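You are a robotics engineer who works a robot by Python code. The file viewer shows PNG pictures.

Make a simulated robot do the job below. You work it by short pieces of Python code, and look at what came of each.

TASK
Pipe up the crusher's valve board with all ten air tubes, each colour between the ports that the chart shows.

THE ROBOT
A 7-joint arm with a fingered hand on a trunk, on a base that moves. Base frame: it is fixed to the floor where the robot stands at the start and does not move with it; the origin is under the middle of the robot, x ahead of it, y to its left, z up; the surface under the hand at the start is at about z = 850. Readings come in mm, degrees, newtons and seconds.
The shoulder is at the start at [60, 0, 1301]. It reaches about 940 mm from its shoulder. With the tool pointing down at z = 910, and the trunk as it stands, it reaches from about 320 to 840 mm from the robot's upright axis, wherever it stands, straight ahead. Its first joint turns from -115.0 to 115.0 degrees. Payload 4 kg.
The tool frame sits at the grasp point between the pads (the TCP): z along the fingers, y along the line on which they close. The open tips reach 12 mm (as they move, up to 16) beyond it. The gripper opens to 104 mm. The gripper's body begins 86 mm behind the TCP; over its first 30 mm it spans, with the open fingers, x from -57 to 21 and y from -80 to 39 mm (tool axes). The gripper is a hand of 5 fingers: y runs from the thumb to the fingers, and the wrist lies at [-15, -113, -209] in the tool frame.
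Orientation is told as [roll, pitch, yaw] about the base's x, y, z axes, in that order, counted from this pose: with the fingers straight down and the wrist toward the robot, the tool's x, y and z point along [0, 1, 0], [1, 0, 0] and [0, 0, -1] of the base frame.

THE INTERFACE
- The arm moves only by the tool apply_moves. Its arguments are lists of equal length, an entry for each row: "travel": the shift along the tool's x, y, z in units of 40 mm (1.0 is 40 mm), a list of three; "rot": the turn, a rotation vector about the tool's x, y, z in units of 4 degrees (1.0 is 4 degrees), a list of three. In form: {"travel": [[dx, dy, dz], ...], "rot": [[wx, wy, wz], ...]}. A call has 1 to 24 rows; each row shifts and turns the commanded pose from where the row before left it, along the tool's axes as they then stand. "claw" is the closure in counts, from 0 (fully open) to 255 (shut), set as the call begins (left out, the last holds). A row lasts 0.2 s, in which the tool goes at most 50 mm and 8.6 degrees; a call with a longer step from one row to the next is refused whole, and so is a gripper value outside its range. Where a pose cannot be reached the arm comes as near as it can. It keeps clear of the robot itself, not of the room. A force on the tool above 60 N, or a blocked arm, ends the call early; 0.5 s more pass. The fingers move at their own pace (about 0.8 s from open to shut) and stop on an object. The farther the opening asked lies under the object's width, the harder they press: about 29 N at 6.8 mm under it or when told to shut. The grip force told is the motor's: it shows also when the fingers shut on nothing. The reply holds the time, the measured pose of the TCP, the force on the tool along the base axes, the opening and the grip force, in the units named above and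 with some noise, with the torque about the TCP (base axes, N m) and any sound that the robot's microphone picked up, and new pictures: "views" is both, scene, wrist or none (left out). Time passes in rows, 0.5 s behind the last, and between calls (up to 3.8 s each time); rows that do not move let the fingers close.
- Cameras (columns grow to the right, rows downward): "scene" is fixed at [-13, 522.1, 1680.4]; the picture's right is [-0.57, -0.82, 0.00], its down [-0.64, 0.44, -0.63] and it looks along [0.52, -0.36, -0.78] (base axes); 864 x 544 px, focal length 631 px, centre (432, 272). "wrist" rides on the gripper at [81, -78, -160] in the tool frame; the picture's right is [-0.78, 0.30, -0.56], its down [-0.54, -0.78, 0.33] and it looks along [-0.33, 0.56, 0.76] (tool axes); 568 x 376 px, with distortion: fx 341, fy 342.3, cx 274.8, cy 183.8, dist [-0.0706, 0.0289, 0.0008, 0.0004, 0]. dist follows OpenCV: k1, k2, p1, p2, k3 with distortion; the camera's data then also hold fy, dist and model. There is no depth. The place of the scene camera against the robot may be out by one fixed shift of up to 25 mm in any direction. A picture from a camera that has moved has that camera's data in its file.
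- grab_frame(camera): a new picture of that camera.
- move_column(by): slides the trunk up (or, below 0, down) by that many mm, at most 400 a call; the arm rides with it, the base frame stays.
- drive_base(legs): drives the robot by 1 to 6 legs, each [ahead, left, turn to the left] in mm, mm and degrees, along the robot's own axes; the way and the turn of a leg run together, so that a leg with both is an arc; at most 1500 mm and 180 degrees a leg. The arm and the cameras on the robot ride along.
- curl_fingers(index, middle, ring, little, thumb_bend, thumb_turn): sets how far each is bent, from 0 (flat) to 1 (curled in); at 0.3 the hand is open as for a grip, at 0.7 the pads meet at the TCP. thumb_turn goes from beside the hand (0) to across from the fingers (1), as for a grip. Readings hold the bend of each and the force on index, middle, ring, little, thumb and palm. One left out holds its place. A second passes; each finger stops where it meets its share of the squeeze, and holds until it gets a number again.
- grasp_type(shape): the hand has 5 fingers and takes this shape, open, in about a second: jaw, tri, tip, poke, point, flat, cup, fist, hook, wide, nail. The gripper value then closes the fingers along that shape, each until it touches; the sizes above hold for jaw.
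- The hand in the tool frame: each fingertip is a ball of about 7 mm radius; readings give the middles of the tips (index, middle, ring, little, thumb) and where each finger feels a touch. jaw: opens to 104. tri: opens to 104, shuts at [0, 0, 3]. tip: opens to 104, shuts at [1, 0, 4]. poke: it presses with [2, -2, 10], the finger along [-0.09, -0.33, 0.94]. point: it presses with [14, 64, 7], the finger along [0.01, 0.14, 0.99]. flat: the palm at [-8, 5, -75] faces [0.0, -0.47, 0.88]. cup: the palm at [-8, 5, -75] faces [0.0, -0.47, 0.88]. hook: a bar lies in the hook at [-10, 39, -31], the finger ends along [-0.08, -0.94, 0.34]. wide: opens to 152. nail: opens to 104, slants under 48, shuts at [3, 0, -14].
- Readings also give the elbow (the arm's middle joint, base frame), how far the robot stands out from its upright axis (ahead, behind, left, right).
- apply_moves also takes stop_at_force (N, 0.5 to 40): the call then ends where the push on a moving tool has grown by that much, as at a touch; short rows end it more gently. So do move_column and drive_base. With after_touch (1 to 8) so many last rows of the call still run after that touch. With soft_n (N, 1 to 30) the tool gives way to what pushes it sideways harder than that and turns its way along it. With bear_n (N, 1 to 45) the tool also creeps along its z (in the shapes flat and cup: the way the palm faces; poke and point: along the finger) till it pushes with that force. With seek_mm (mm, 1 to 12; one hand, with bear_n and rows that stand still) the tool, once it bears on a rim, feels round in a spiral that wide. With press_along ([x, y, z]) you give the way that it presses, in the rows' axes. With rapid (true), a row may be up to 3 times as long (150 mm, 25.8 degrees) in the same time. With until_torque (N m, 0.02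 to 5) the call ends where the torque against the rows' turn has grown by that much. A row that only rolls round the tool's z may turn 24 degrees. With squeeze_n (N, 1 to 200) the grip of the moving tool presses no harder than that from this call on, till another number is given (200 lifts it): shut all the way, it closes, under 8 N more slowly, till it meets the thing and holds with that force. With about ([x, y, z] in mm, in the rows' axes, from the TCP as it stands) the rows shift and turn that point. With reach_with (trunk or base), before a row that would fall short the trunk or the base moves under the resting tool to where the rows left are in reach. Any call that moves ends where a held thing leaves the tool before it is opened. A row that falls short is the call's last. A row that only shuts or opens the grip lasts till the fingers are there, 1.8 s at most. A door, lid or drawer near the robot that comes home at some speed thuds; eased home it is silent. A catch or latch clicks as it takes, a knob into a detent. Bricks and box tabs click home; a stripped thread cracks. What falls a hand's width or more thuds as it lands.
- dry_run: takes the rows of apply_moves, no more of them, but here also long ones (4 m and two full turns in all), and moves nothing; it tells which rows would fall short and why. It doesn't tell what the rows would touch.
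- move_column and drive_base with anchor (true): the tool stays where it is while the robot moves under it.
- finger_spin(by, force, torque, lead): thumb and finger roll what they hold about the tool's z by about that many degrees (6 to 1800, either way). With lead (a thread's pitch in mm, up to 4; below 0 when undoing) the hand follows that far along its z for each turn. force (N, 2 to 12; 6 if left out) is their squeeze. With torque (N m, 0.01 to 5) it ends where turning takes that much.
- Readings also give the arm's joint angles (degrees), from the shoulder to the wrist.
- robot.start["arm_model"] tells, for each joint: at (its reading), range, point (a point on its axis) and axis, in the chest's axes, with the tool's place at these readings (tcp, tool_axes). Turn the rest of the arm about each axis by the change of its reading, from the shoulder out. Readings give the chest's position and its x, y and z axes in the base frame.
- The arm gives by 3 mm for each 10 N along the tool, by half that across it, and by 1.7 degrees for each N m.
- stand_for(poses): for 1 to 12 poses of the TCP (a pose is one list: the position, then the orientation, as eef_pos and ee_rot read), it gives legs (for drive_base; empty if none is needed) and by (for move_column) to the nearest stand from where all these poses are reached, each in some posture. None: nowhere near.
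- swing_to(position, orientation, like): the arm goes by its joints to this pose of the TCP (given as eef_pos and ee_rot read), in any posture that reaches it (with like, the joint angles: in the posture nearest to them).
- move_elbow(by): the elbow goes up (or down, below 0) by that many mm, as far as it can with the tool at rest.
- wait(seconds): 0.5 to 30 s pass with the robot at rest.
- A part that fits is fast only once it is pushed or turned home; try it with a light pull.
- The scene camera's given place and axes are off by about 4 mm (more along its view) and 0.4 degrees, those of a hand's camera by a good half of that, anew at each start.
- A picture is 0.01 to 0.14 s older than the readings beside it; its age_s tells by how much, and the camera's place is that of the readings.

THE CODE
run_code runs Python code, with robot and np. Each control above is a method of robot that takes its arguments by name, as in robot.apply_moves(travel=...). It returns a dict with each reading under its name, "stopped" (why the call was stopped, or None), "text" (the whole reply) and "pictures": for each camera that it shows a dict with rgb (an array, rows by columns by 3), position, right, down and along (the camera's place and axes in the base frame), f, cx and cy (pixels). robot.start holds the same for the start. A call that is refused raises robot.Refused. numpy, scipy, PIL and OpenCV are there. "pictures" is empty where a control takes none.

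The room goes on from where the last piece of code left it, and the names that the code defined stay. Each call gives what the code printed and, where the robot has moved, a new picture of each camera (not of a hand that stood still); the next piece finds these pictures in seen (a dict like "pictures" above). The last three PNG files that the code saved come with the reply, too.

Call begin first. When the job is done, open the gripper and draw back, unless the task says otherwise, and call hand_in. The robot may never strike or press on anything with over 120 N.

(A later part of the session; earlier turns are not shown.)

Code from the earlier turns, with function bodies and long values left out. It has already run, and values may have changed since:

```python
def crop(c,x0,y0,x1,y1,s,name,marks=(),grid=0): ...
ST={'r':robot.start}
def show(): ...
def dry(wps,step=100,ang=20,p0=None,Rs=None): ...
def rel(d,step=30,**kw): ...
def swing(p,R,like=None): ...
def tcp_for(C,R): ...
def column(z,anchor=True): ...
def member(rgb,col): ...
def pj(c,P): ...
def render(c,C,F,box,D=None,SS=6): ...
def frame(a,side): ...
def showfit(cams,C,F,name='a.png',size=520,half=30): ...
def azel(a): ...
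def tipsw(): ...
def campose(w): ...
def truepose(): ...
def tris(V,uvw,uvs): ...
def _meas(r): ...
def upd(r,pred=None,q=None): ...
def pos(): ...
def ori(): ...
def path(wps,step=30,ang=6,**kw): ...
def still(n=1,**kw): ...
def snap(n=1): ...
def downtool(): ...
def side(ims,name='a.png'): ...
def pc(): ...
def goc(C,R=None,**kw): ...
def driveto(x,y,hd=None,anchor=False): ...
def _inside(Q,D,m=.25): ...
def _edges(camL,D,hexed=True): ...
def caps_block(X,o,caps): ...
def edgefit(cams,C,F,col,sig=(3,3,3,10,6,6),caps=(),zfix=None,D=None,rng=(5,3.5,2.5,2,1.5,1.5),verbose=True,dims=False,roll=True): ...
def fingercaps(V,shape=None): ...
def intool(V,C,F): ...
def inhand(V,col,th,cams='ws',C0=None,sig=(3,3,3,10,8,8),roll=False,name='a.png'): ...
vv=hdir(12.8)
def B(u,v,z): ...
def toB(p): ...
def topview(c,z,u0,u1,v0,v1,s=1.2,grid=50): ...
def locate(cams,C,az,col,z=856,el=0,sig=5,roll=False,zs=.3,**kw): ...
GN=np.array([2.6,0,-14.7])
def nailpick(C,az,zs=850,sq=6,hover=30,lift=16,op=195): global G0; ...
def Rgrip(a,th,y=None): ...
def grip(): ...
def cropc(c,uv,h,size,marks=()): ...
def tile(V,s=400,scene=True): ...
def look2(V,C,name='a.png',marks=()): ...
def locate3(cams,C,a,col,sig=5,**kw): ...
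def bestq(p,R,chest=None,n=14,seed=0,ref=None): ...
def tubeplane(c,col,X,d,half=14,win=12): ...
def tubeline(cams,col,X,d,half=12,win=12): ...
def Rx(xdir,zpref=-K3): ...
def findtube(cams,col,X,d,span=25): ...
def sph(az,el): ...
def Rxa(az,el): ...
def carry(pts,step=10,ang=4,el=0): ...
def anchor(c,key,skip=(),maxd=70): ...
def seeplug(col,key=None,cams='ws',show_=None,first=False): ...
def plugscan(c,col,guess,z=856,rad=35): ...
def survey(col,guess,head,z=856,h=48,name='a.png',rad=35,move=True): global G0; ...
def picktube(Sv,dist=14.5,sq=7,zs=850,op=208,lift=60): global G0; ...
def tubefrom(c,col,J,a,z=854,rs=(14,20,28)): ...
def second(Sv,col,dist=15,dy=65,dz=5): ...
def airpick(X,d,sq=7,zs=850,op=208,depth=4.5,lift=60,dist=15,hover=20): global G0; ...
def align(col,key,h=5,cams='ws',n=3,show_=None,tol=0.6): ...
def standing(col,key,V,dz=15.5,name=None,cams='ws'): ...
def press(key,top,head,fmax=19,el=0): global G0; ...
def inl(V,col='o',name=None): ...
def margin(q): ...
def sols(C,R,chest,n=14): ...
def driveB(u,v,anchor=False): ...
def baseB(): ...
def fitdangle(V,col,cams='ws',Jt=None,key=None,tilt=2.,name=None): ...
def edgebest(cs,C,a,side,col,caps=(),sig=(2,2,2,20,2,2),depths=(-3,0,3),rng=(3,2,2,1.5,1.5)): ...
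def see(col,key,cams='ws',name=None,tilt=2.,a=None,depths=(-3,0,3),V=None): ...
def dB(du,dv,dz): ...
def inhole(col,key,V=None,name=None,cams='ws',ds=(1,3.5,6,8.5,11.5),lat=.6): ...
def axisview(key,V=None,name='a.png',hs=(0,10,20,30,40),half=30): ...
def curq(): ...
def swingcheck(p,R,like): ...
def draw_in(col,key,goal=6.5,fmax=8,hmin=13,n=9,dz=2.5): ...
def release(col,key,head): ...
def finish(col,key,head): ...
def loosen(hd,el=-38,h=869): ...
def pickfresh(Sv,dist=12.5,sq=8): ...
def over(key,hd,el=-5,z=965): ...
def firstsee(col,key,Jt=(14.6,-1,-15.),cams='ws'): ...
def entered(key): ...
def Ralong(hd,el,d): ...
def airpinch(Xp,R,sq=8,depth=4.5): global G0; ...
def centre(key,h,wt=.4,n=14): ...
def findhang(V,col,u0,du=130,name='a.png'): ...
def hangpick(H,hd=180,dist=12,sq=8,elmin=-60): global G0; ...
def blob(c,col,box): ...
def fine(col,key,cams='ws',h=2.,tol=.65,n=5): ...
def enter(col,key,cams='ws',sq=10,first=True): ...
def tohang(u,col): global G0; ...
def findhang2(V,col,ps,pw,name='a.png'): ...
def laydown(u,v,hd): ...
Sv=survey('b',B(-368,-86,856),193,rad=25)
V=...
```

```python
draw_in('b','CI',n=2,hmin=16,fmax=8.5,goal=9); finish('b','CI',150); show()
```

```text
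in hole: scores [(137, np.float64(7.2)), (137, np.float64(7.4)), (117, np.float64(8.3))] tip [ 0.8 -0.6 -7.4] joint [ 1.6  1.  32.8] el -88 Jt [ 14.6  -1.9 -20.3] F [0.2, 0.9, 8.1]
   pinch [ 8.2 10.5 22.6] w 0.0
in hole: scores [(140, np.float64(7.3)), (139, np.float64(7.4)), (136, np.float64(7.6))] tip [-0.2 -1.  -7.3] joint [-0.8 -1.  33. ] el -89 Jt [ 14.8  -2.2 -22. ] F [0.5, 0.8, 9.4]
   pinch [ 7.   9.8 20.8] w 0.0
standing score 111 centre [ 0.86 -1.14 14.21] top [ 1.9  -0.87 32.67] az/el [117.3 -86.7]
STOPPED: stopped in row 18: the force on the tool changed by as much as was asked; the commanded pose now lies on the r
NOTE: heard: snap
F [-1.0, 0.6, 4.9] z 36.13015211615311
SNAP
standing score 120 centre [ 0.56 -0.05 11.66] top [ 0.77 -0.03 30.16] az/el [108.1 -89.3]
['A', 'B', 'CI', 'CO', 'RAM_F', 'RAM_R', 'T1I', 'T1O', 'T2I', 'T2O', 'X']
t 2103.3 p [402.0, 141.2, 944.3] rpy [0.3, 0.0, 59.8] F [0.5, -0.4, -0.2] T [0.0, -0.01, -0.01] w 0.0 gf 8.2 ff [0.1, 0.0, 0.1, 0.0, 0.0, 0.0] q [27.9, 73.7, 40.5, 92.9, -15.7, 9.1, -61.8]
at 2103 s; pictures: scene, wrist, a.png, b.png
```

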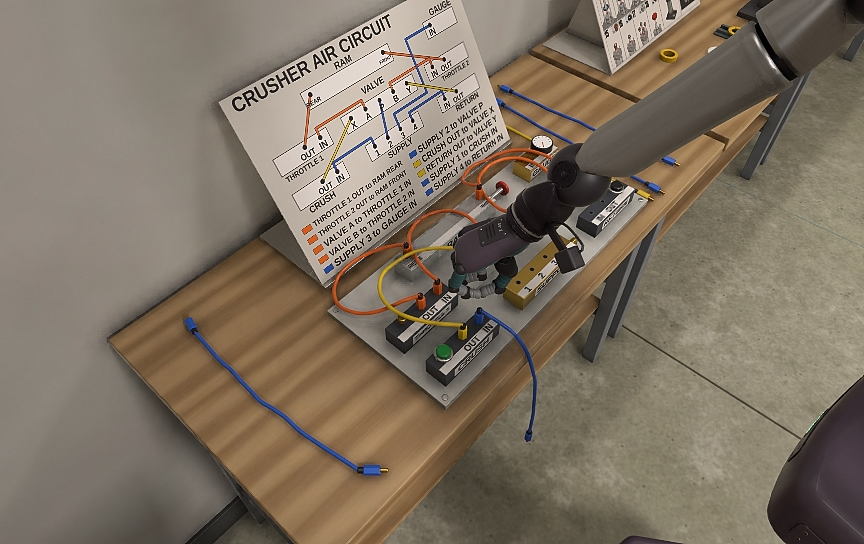

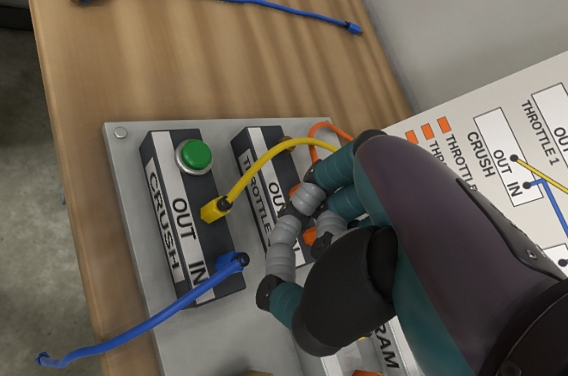

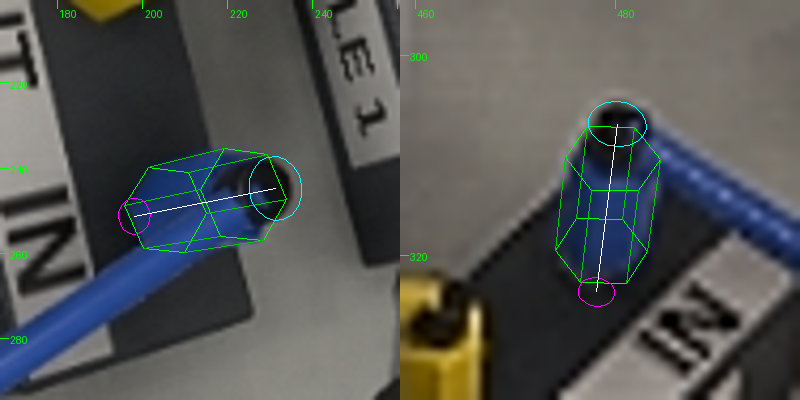

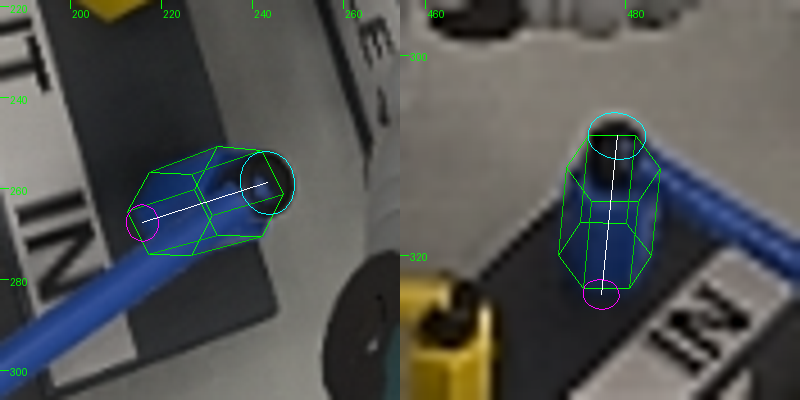

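```python
G0=GN.copy(); carry([(-150,-100,1010,160,0),(-140,-150,1000,185,-10)],step=20); still(1,claw=205,squeeze_n=200)
driveB(-205,-700); column(1150); carry([(-150,-225,900,200,-20)],step=20)
if curq()[2]>66: upd(robot.move_elbow(by=110))
still(6); V=snap(); show()
```

```text
base [-218.6   54.2    0.6] chest [-218.3, 57.2, 1316.6]
t 2116.0 p [265.8, 110.4, 887.3] rpy [-20.0, 0.1, 109.9] F [0.0, 1.3, 0.1] T [0.0, -0.06, -0.02] w 19.8 gf 0.1 ff [0.0, 0.0, 0.0, 0.1, 0.0, 0.0] q [57.2, 71.9, 64.0, 106.5, -31.0, 38.1, -106.7]
at 2116 s; pictures: scene, wrist
```

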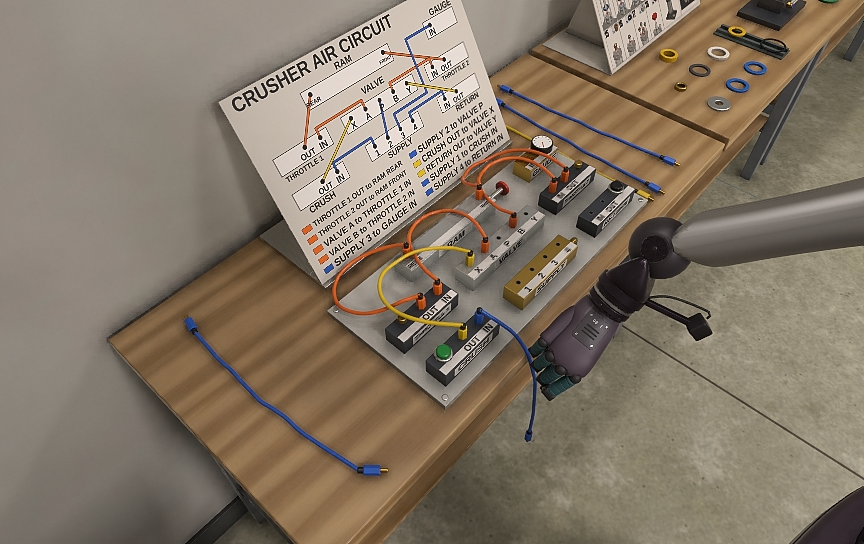

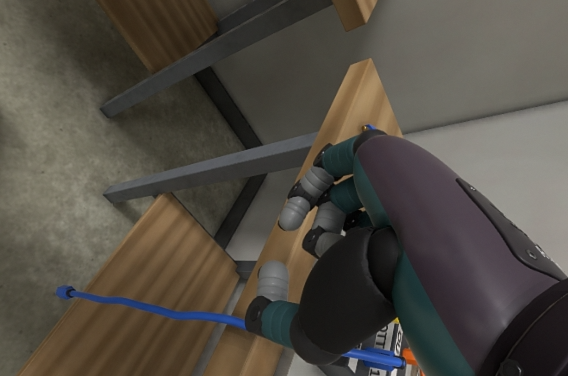

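```python
H=findhang2(V,'b',(529.3,431),(73,293.5))
G0=GN.copy(); X,d,J=H['X'],H['d'],H['J']; Xp=X+d*((J-X)@d-12)
for hd in (170,182):
  for el in (-60,-68):
    R=Ralong(hd,el,d); pre=Xp-R[:,2]*45; Rm=Rxa(hd,el/2); p=toB(pre)
    print(hd,el,dry([(tcp_for(B(p[0],min(p[1]-10,-250),880),Rm),Rm),(tcp_for(pre+[0,0,35]-vv*12,R),R),(tcp_for(pre,R),R),(tcp_for(Xp,R),R)],step=25,ang=7)['text'].split('\n')[0][:150], 'cam',toB(tcp_for(Xp,R)+R@[81,-78,-160]).round())
```

```text
tri [-117.2 -189.9  615.7] [array([-0.3, -0.5]), array([-0.6, -0.7])]
tube at [-117.02 -189.78  638.5 ] az/el [124.2 -89.6] n [9] res [0.] sv [1.]
hang: score 91 joint [-116.8 -189.7  616.5] off line 0.3
170 -60 every row is in reach cam [-110. -372.  633.]
170 -68 every row is in reach cam [-109. -371.  610.]
182 -60 every row is in reach cam [ -72. -367.  633.]
182 -68 would fall short: row 15 (row 15: the arm would meet the robot's body; short by 12.0 mm and 0.0 degrees; another posture of the arm reaches the last p cam [ -72. -366.  610.]
at 2116 s; pictures: scene, wrist, a.png
```

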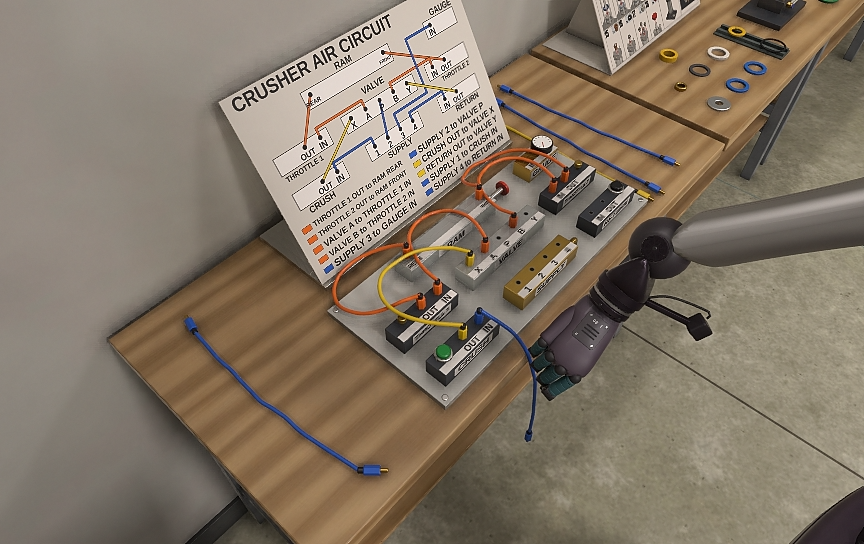

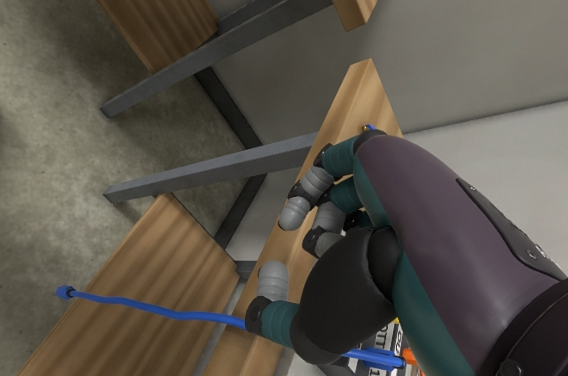

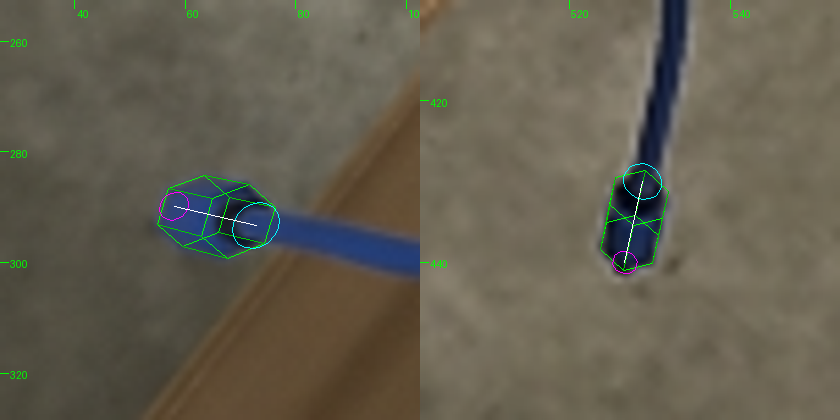

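```python
ok=hangpick(H,hd=172,dist=12.5,elmin=-68); show()
```

```text
tube at [-118.11 -187.12  637.13] az/el [ 68.3 -89. ] n [9, 6] res [ 0. -0.] sv [1.39 0.28]
score 161 [-118.2 -189.5  617.9] moved [-0.1  1.4  1.4]
err [-0.   0.3  0. ]
w 0.0 gf 8.1 ff [0.0, 0.0] tips [  3.9   5.8 -12.8] [  3.5 -10.6 -14.5] z [630.2 631.2] F [0.6, 0.0, 0.3] touch None
w 0.0 gf 8.3 ff [0.0, 0.0] tips [  3.9   5.8 -12.8] [  3.5 -10.6 -14.5] z [655.1 656. ] F [0.7, -0.1, -0.3] touch None
t 2131.3 p [298.6, 81.7, 654.3] rpy [-68.2, -0.2, 82.1] F [0.2, -0.2, -0.9] T [0.03, -0.04, -0.01] w 0.0 gf 7.9 ff [0.0, 0.1, 0.0, 0.0, 0.0, 0.1] q [39.5, 104.8, 18.8, 92.9, -62.5, -62.6, -101.8]
at 2132 s; pictures: scene, wrist, b.png, a.png
```

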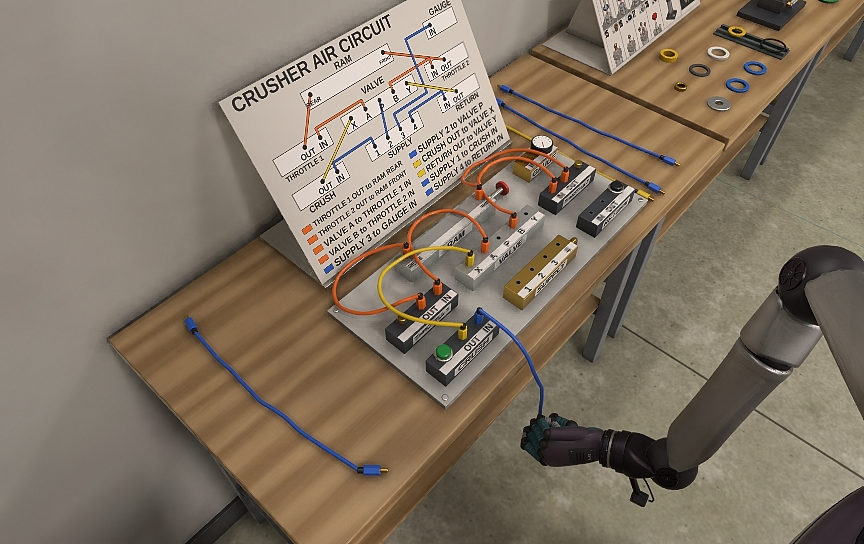

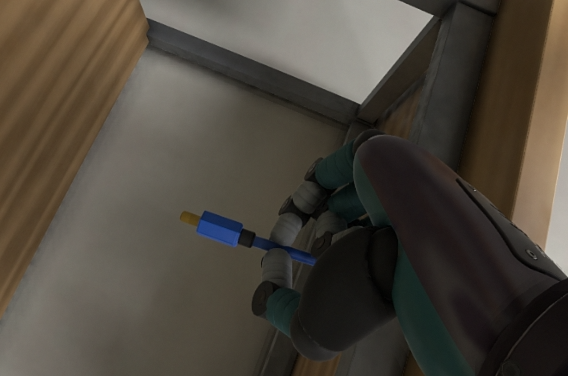

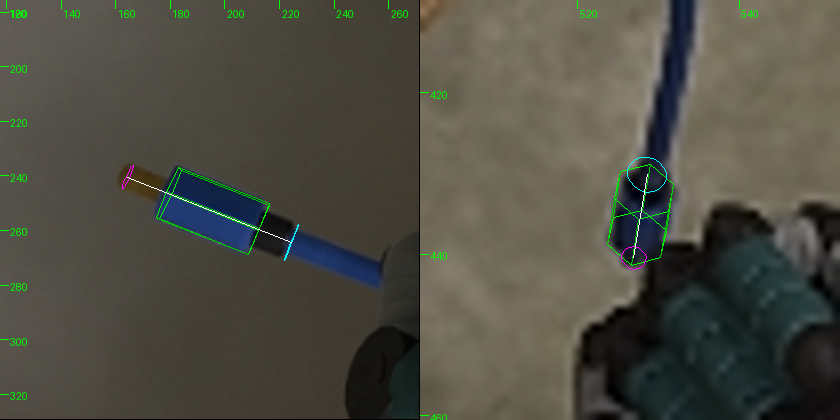

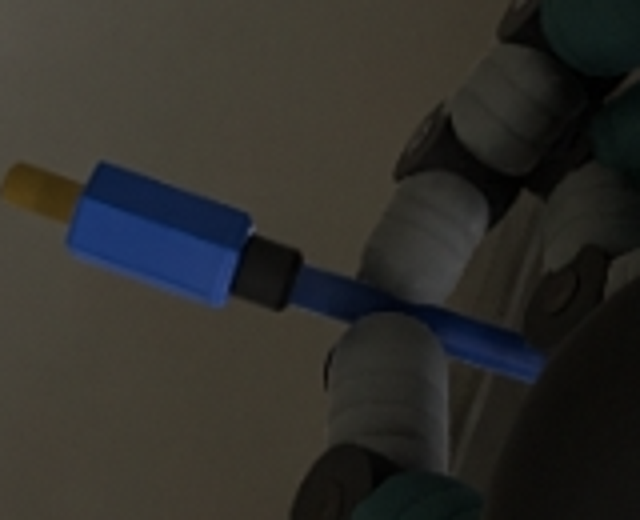

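```python
carry([(-112,-270,740,175,-55),(-100,-300,870,180,-35)],step=10); column(1250); carry([(-80,-260,980,185,-12)],step=10); grip(); column(1320); driveB(-110,-650,anchor=True)
carry([(-45,-170,1010,185,-8),(-35,-90,1010,175,-5),over('S1',168)],step=10); firstsee('b','S1',(16,-2,-11)); crop(ST['V']['w'],200,180,340,300,4,'b.png');
```

```text
w 0.0 gf 8.1 ff [0.0, 0.0] tips [  3.9   5.8 -12.8] [  3.5 -10.6 -14.5] z [984.6 986.4] F [0.0, 0.3, -0.7] touch None
base [-145.2  -24.6    0.5] chest [-149.0, -22.4, 1318.9]
anchor [-0.68 -1.49  0.  ]
score 119 Jt [ 17.41  -1.73 -10.9 ] az/el [177.3 -87.5] tip-port(uvz) [-0.51 -5.39 29.77] joint [-0.03 -3.67 70.03]
score 123 Jt [ 17.6  -1.8 -10.9] az/el [179. -89.] tip [-0.2 -4.7 29.7] joint [ 0.  -3.9 70. ] F [-0.2, 0.1, -0.1] anch [-0.7 -1.5]
w 0.0 gf 7.3 ff [0.0, 0.0] tips [  3.9   5.8 -12.8] [  3.5 -10.6 -14.5] z [966.1 967.8] F [-0.2, 0.1, -0.1] touch None
q [8.3, 65.5, 3.6, 83.9, -119.7, -39.2, 42.5]
at 2164 s; pictures: scene, wrist, a.png, b.png
```

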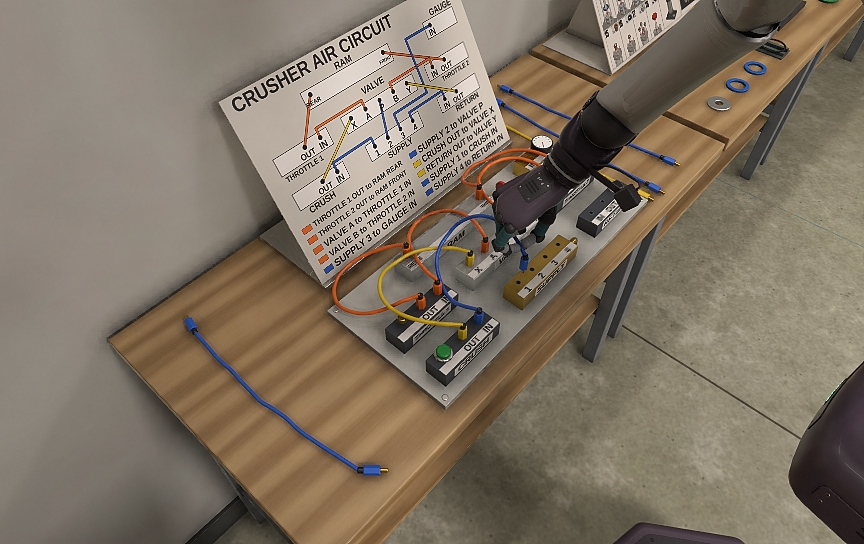

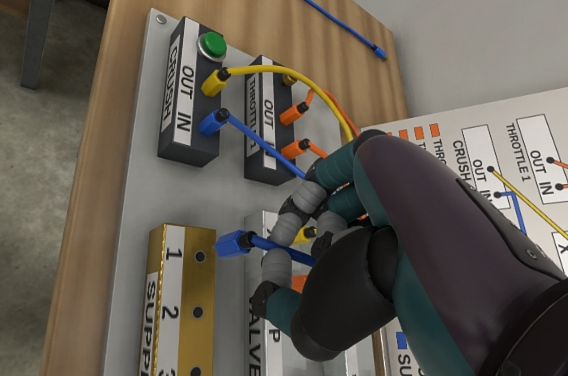

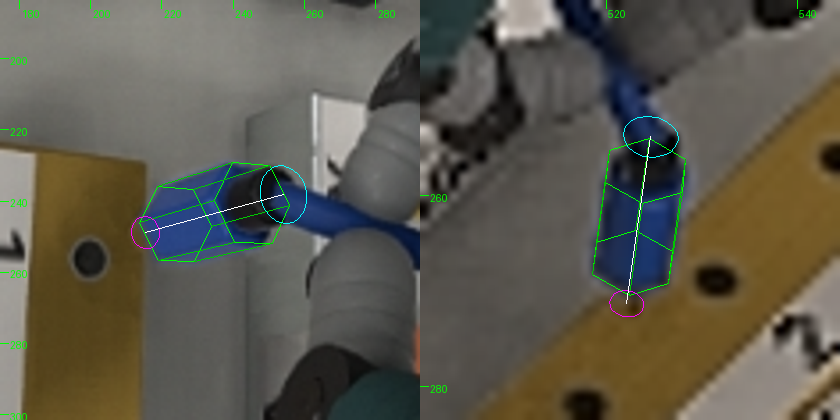

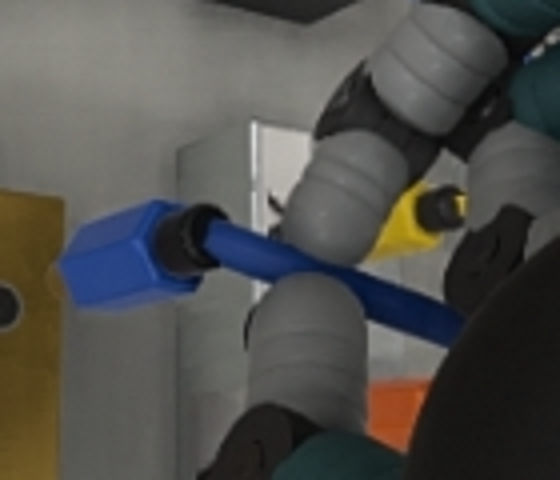

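```python
enter('b','S1',sq=10)
if entered('S1'): draw_in('b','S1',n=10,hmin=16,fmax=7.5,goal=6.8); V=axisview('S1'); grip()
```

```text
score 121 Jt [ 18.4  -2.2 -10.4] az/el [ 38. -89.] tip [-0.2 -4.2 29.2] joint [ 0.  -4.7 69.5] F [0.0, 0.1, -0.6] anch [-0.7 -1.5]
score 122 Jt [ 18.6  -2.1 -10.2] az/el [134. -89.] tip [-1.5 -0.9  4.6] joint [-0.9 -0.6 44.9] F [-0.6, 0.3, 0.6] anch [-0.2 -1.5]
score 117 Jt [17.8 -2.4 -9.9] az/el [ 57. -90.] tip [0.5 1.  2.1] joint [ 0.8  0.7 42.4] F [-0.1, -0.4, 0.0] anch [-0.9 -0.9]
score 120 Jt [ 17.4  -2.7 -10.2] az/el [192. -88.] tip [ 0.7 -1.3  2.3] joint [ 0.7  0.1 42.6] F [0.9, 0.0, 0.0] anch [-0.2 -0.1]
score 117 Jt [17.7 -2.6 -9.5] az/el [ 87. -89.] tip [-0.3  0.7  1.3] joint [ 0.1  0.6 41.6] F [0.0, 0.2, -0.1] anch [-0.7 -0.6]
score 115 Jt [17.9 -2.1 -9.3] az/el [ 77. -89.] tip [-0.6  0.4  1.7] joint [-0.2  0.2 42. ] F [1.3, 0.2, 0.1] anch [-0.5 -1. ]
anchor [-1.11 -0.34  0.  ]
in hole: scores [(125, np.float64(1.3)), (125, np.float64(1.5)), (124, np.float64(1.8))] tip [ 0.   0.1 -1.5] joint [ 0.4 -0.  38.8] el -89 Jt [ 17.8  -2.9 -11. ] F [0.0, -0.3, 1.3]
pinch [ 4.5 14.8 39.6]
in hole: scores [(122, np.float64(2.2)), (129, np.float64(2.9)), (128, np.float64(3.1))] tip [-0.1  0.2 -2.9] joint [-0.6 -0.5 37.4] el -89 Jt [ 18.5  -2.2 -12.1] F [-0.7, 0.3, 3.2]
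   pinch [ 4.3 14.8 37.2] w 0.0
in hole: scores [(129, np.float64(2.7)), (130, np.float64(3.0)), (115, np.float64(3.7))] tip [-0.   0.1 -3. ] joint [ 0.2  0.2 37.3] el -90 Jt [ 18.6  -2.1 -13.3] F [0.3, 0.1, 3.5]
   pinch [ 4.9 15.3 35. ] w 0.0
in hole: scores [(130, np.float64(3.2)), (128, np.float64(3.6)), (127, np.float64(3.9))] tip [ 0.1  0.  -3.2] joint [ 0.4 -0.5 37.1] el -89 Jt [ 18.8  -3.4 -14.9] F [0.4, 0.3, 4.2]
   pinch [ 4.7 15.3 32.9] w 0.0
in hole: scores [(129, np.float64(3.4)), (130, np.float64(3.6)), (87, np.float64(8.8))] tip [-0.1 -0.1 -3.6] joint [-2.1  0.5 36.7] el -87 Jt [ 18.5  -1.  -17.7] F [-0.7, 0.1, 3.3]
   pinch [ 4.4 15.6 30.5] w 0.0
in hole: scores [(129, np.float64(4.6)), (130, np.float64(4.8)), (128, np.float64(5.1))] tip [-0.  -0.  -4.8] joint [-1.6  0.1 35.4] el -88 Jt [ 18.9  -0.7 -18.9] F [0.3, 0.3, 4.6]
   pinch [ 5.7 15.4 28.2] w 0.0
in hole: scores [(132, np.float64(5.1)), (133, np.float64(5.3)), (123, np.float64(5.7))] tip [ 0.1 -0.2 -5.3] joint [-0.6  1.2 35. ] el -88 Jt [ 18.6  -1.  -20. ] F [0.3, 0.0, 4.9]
   pinch [ 6.7 15.6 26.1] w 0.0
in hole: scores [(135, np.float64(5.3)), (135, np.float64(5.5)), (114, np.float64(6.2))] tip [ 0.  -0.3 -5.3] joint [-0.4  0.5 35. ] el -89 Jt [ 18.7  -0.4 -21.6] F [0.1, 0.4, 6.3]
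   pinch [ 7.1 15.  24. ] w 0.0
in hole: scores [(128, np.float64(6.6)), (131, np.float64(7.4)), (130, np.float64(7.6))] tip [ 0.6  0.2 -7.4] joint [ 1.8  0.6 32.8] el -88 Jt [ 17.6  -0.6 -22.2] F [0.0, -0.7, 7.7]
   pinch [ 7.6 14.7 21.8] w 0.4
anchor None
w 0.4 gf 9.7 ff [0.0, 0.1] tips [  3.9   4.8 -13.3] [  2.6  -9.7 -16.2] z [917.5 920.4] F [0.5, -0.5, 8.0] touch None
at 2198 s; pictures: scene, wrist, b.png, a.png
```

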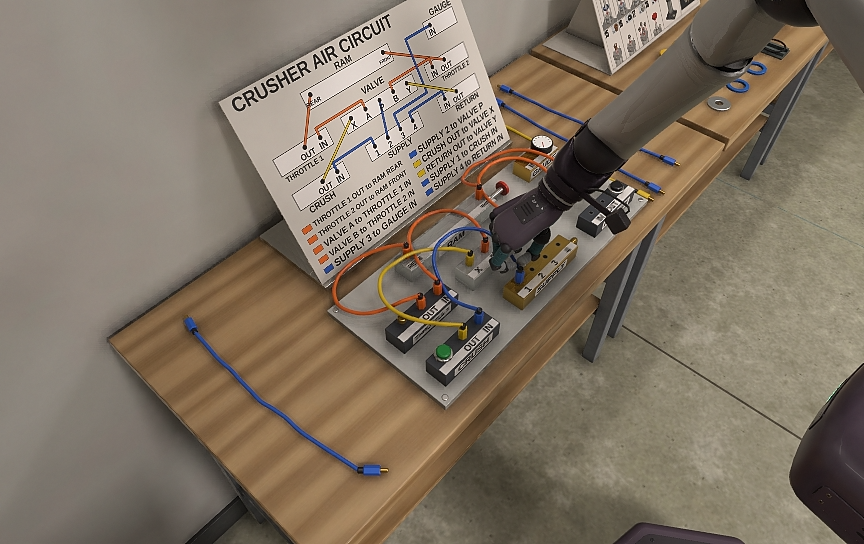

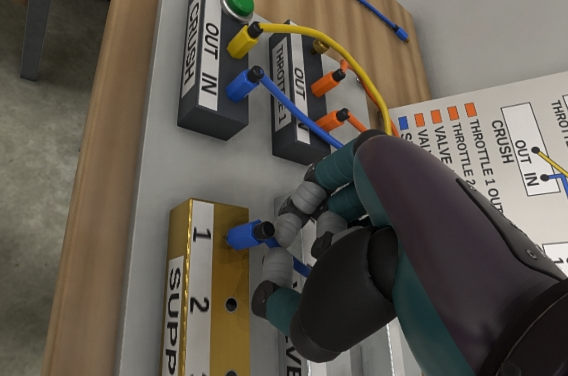

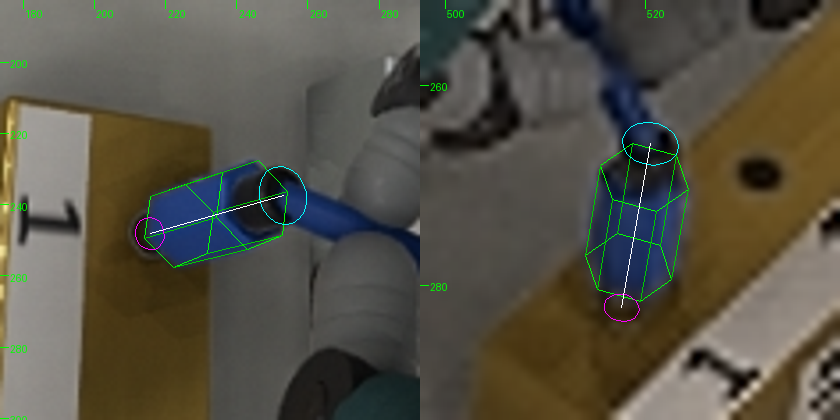

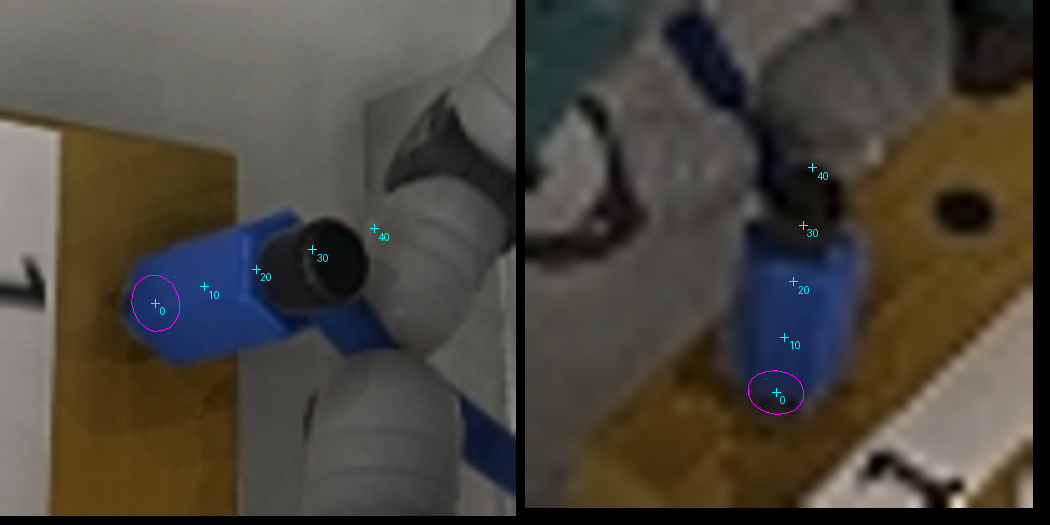

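```python
finish('b','S1',168); show()
```

```text
standing score 129 centre [ 0.67 -0.25 15.63] top [ 1.36 -0.82 34.11] az/el [ 63.2 -87.2]
NOTE: heard: snap
F [-0.1, 0.4, 17.9] z 33.721799694242236
SNAP
standing score 128 centre [0.85 0.38 9.45] top [ 1.    0.28 27.95] az/el [ 66.7 -89.4]
['A', 'B', 'CI', 'CO', 'RAM_F', 'RAM_R', 'S1', 'T1I', 'T1O', 'T2I', 'T2O', 'X']
t 2215.4 p [420.3, 45.1, 934.9] rpy [0.2, -0.1, 77.9] F [0.6, 0.0, 0.1] T [0.0, -0.01, 0.02] w 0.0 gf 7.9 ff [0.0, 0.1, 0.0, 0.0, 0.0, 0.0] q [6.1, 68.5, 0.5, 81.5, -119.9, -43.1, 46.5]
at 2215 s; pictures: scene, wrist, a.png, b.png
```

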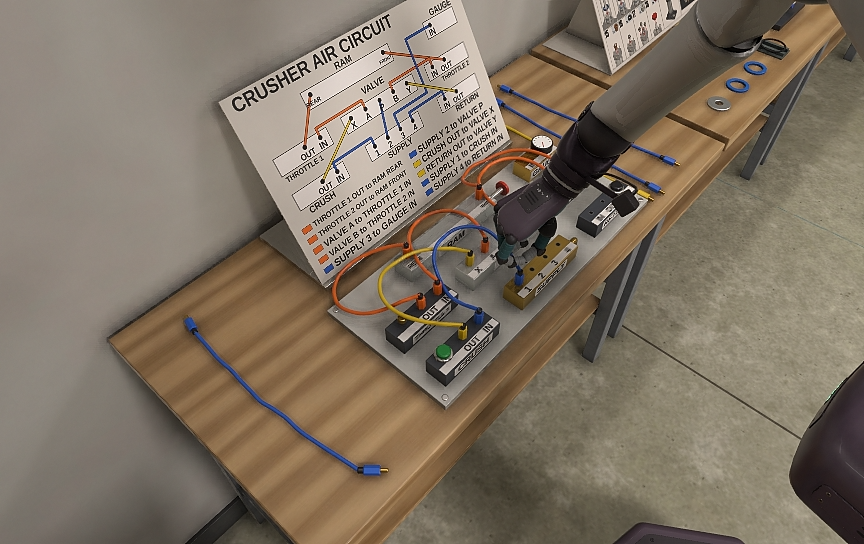

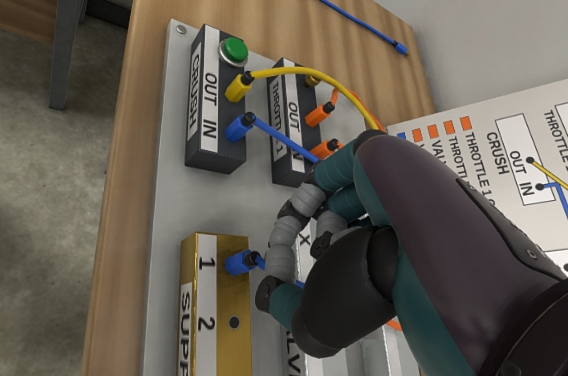

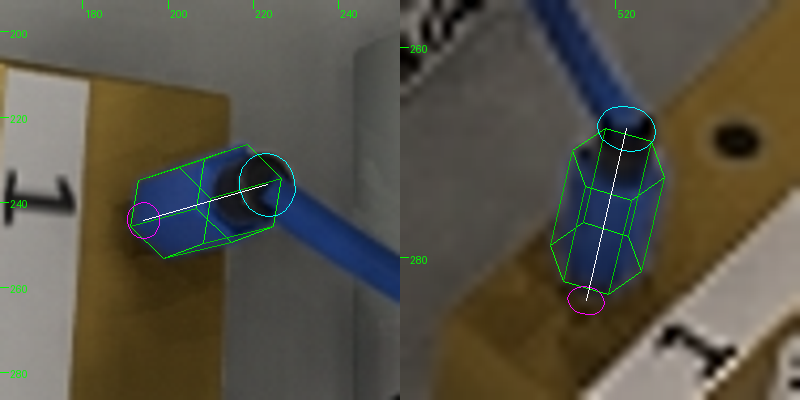

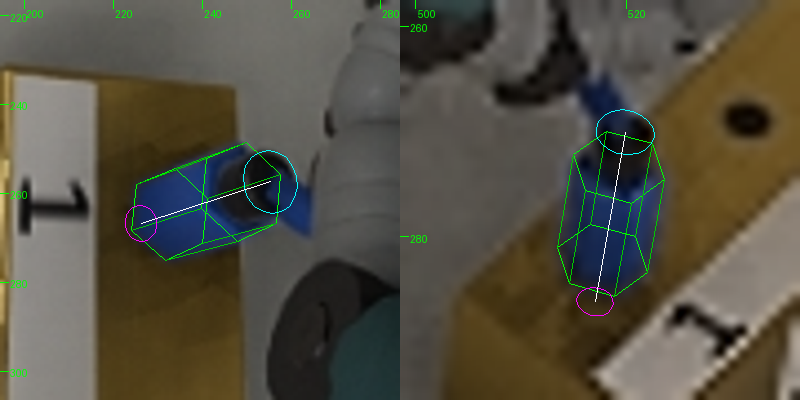

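```python
G0=GN.copy(); rel(dB(0,-30,85),step=20); still(1,claw=205,squeeze_n=200)
R=Rxa(190,0); pT=tcp_for(B(-200,-110,1040),R); q1=swingcheck(pT,R,[25,72,50,85,-22,35,-90]); swing(pT,R,q1); driveB(-200,-620)
carry([(-420,-80,960,200,0)],step=22); Sv=survey('b',B(-412,-115,856),200,rad=20); show(); print([toB(t).round(1) for t in Sv['tp']])
```

```text
q1 [ 23.  70.  51.  89. -17.  38. -83.] err 0.0 min [-200. -114.  996.  161.  -27.] max [ -51.   -7. 1040.  190.    0.]
base [-145.    74.6    0.6] chest [-141.2, 72.2, 1319.3]
score 90 plug [-412.44 -116.63  855.99] az [234.3  -0.6] joint [-424.68 -102.77  856.19] tube heading 201 fold 34
t 2226.3 p [340.9, 392.3, 888.4] rpy [0.0, 0.6, 109.9] F [-0.2, -0.5, 0.4] T [0.02, 0.01, 0.0] w 20.1 gf 0.1 ff [0.1, 0.0, 0.0, 0.1, 0.0, 0.0] q [3.6, 89.2, 47.2, 71.8, -22.1, 34.5, -86.8]
[array([-426.5,  -88.9,  854.5]), array([-427.2,  -82.9,  854.5]), array([-428.4,  -75. ,  854.5])]
at 2226 s; pictures: scene, wrist, a.png
```

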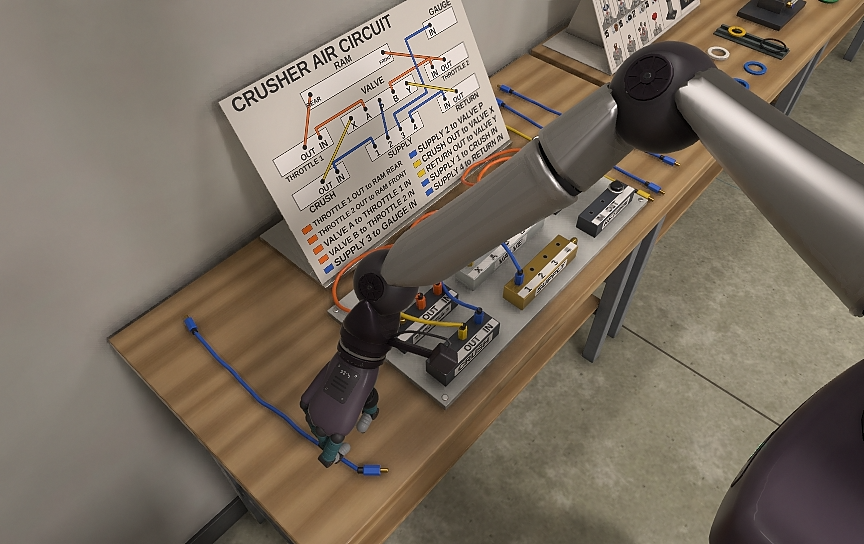

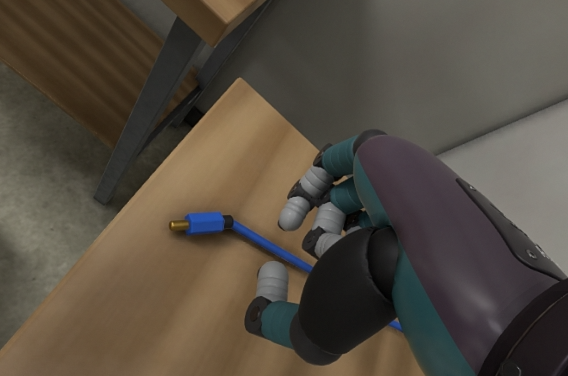

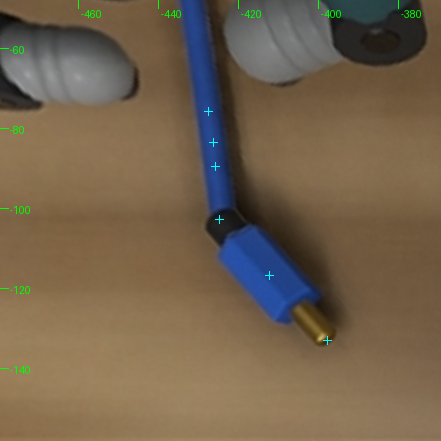

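```python
picktube(Sv,dist=13,sq=8,lift=55); still(8); grip(); V=snap(); crop(V['w'],180,170,340,300,4,'a.png');
```

```text
STOPPED: stopped in row 8: the force on the tool changed by as much as was asked; the commanded pose now lies on the ro
w 18.8 gf 0.1 ff [3.1, 0.1] tips [  2.7  15.3 -14.2] [  3.7 -17.5 -15. ] z [856.9 857.7] F [-1.2, -0.3, 3.6] touch [[6.1, 13.6, -7.0]]
w 0.0 gf 7.5 ff [1.0, 1.3] tips [  6.2   6.2 -12.8] [  3.4 -10.8 -14. ] z [855.9 857.1] F [1.5, 0.2, 3.1] touch [[9.1, 9.0, -6.0], [-0.7, -5.0, -5.8]]
w 0.0 gf 7.9 ff [0.0, 0.0] tips [  6.2   6.2 -12.8] [  3.4 -10.8 -14. ] z [865.5 866.7] F [-0.3, 0.4, -0.1] touch None
w 0.0 gf 7.8 ff [0.0, 0.0] tips [  6.2   6.2 -12.8] [  3.4 -10.8 -14. ] z [919.6 920.8] F [0.0, 1.4, 0.4] touch None
at 2240 s; pictures: scene, wrist, a.png
```

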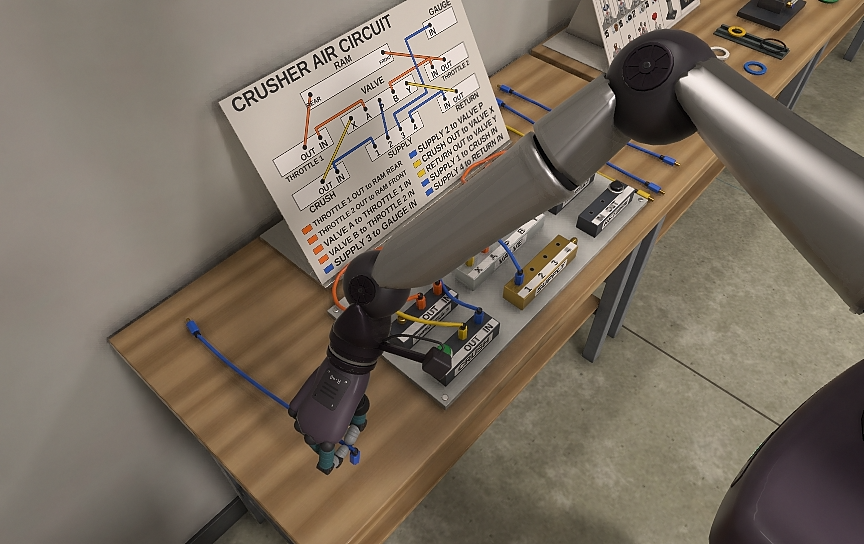

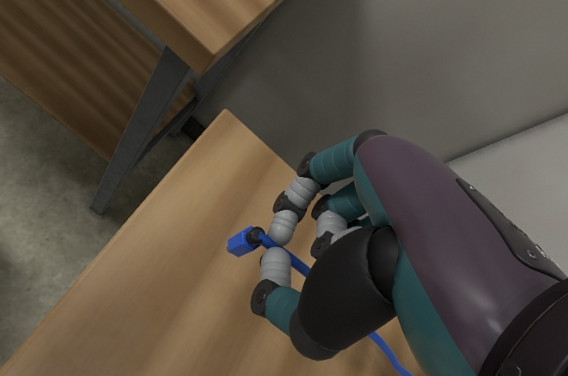

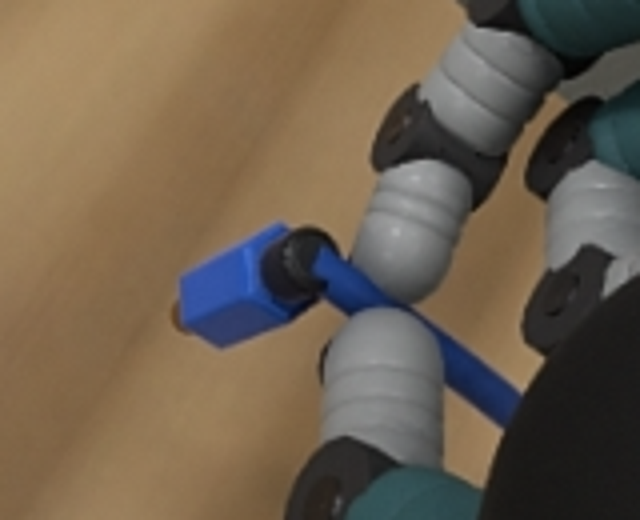

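```python
carry([(-425,-115,1000,198,-10),(-425,-155,1120,195,-10),(-420,-190,1230,193,-10)],step=14); still(2); grip()
driveB(-200,-650); driveB(20,-650); print(toB(pc()))
carry([(-100,-280,1170,175,-10),(-10,-275,1080,152,-5)],step=14); still(2); grip()
carry([(-5,-240,1010,145,-5),(0,-100,995,136,-5),over('P',133)],step=9); firstsee('b','P',(16,-1,-17))
```

```text
w 0.0 gf 8.1 ff [0.0, 0.0] tips [  6.2   6.2 -12.8] [  3.4 -10.8 -14. ] z [1232.1 1233.7] F [-0.2, -0.6, -0.3] touch None
base [-164.9   55.9    0.7] chest [-165.1, 60.7, 1320.3]
base [-116.4 -143.8    0.8] chest [-119.6, -145.2, 1319.6]
[-201.6  -215.51 1230.39]
w 0.0 gf 8.2 ff [0.1, 0.0] tips [  6.2   6.2 -12.8] [  3.4 -10.8 -14. ] z [1082.1 1083.7] F [0.6, -0.3, -0.1] touch None
anchor [-0.6  -0.09  0.  ]
score 128 Jt [ 14.48  -0.22 -20.64] az/el [168.8 -86.1] tip-port(uvz) [-3.12 -1.99 41.2 ] joint [-2.01  0.5  81.41]
score 129 Jt [ 15.3  -0.9 -20.3] az/el [155. -89.] tip [-2.7 -0.9 40.7] joint [-2.4 -0.5 81. ] F [-0.3, 0.2, -0.3] anch [-0.6 -0.1]
w 0.0 gf 8.3 ff [0.0, 0.0] tips [  6.2   6.2 -12.8] [  3.4 -10.8 -14. ] z [967.3 968.7] F [-0.3, 0.2, -0.3] touch None
q [10.2, 69.2, 26.0, 83.1, 6.8, 0.3, -57.5]
at 2274 s; pictures: scene, wrist, a.png
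```

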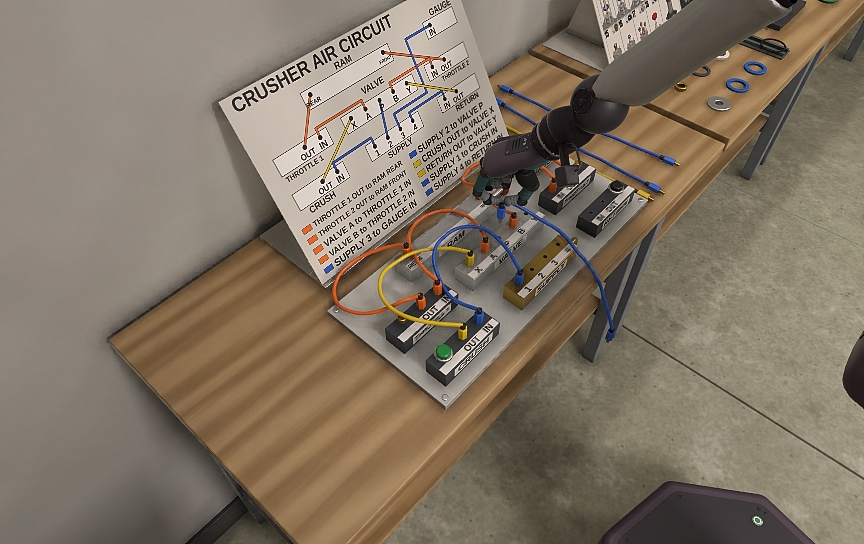

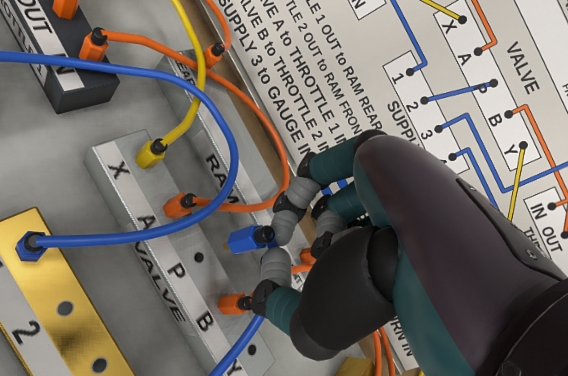

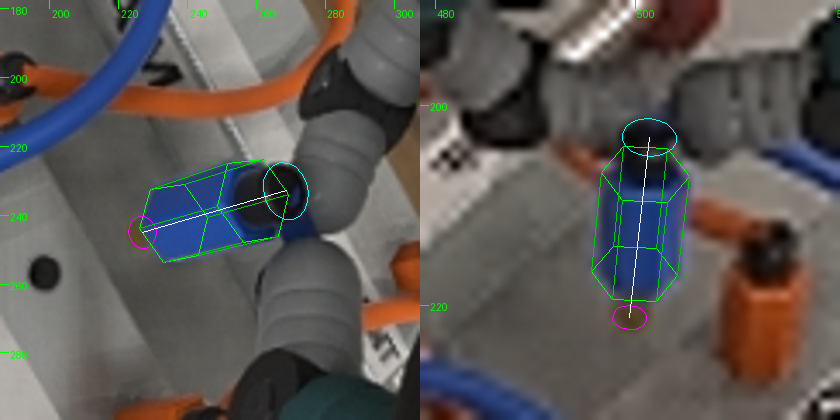

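```python
enter('b','P',sq=10)
if entered('P'): draw_in('b','P',n=10,hmin=16,fmax=7.5,goal=6.8); V=axisview('P'); grip()
```

```text
score 133 Jt [ 15.8  -1.6 -21.3] az/el [168. -88.] tip [-3.1 -2.8 41.7] joint [-2.5 -1.4 82. ] F [-0.7, -0.1, 0.8] anch [-0.6 -0.1]
score 127 Jt [ 16.7  -0.2 -19.4] az/el [162. -88.] tip [-1.3  0.7  2.2] joint [-0.5  2.1 42.5] F [0.9, -0.7, 0.7] anch [ 0.5 -1. ]
score 127 Jt [ 16.9  -0.3 -19.8] az/el [ 49. -90.] tip [0.1 1.4 2. ] joint [ 0.3  1.2 42.3] F [1.2, -0.5, 0.6] anch [-0.7 -1. ]
score 127 Jt [ 15.8  -0.8 -19.3] az/el [164. -88.] tip [ 0.7 -1.2  1.5] joint [ 1.4  0.1 41.8] F [0.0, -0.1, 1.4] anch None
score 126 Jt [ 15.7  -0.6 -19.2] az/el [163. -88.] tip [-0.1 -0.1  1.9] joint [ 0.6  1.1 42.2] F [1.4, 0.3, 0.8] anch None
anchor [0.58 0.08 0.  ]
in hole: scores [(128, np.float64(1.5)), (130, np.float64(2.3)), (123, np.float64(2.7))] tip [ 0.2  0.  -2.3] joint [-0.   0.9 38. ] el -89 Jt [ 16.5  -1.4 -19. ] F [0.7, 0.0, 2.5]
pinch [12.3  8.4 29.9]
in hole: scores [(127, np.float64(3.3)), (129, np.float64(4.3)), (128, np.float64(4.7))] tip [ 0.2  0.2 -4.3] joint [ 0.3  0.  36. ] el -90 Jt [ 16.5  -2.1 -19.8] F [0.2, 1.1, 5.4]
   pinch [12.3  7.9 27.6] w 0.5
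in hole: scores [(127, np.float64(4.5)), (127, np.float64(5.1)), (112, np.float64(6.7))] tip [ 0.2  0.2 -5.1] joint [-0.2  0.6 35.2] el -89 Jt [ 16.4  -0.4 -20.6] F [0.3, -0.5, 5.3]
   pinch [12.2  7.9 25.5] w 1.1
in hole: scores [(129, np.float64(5.2)), (128, np.float64(5.6)), (129, np.float64(6.1))] tip [ 0.2  0.4 -6.1] joint [ 0.9 -0.2 34.2] el -89 Jt [ 16.3  -0.7 -20.4] F [-0.1, 0.5, 6.0]
   pinch [12.5  7.4 23.6] w 1.2
in hole: scores [(132, np.float64(6.2)), (132, np.float64(6.5)), (126, np.float64(7.0))] tip [-0.1  0.1 -6.5] joint [-0.1 -0.  33.8] el -90 Jt [ 15.3  -0.3 -22.3] F [-0.6, 0.3, 8.2]
   pinch [11.9  7.4 21.7] w 1.7
anchor [-0.25 -0.6   0.  ]
w 1.7 gf 10.2 ff [0.4, 0.0] tips [  6.3   5.5 -14.5] [  3.3 -10.2 -16. ] z [918.4 920.1] F [0.1, 0.0, 8.7] touch [[10.5, 1.3, -14.3]]
at 2301 s; pictures: scene, wrist, b.png, a.png
```

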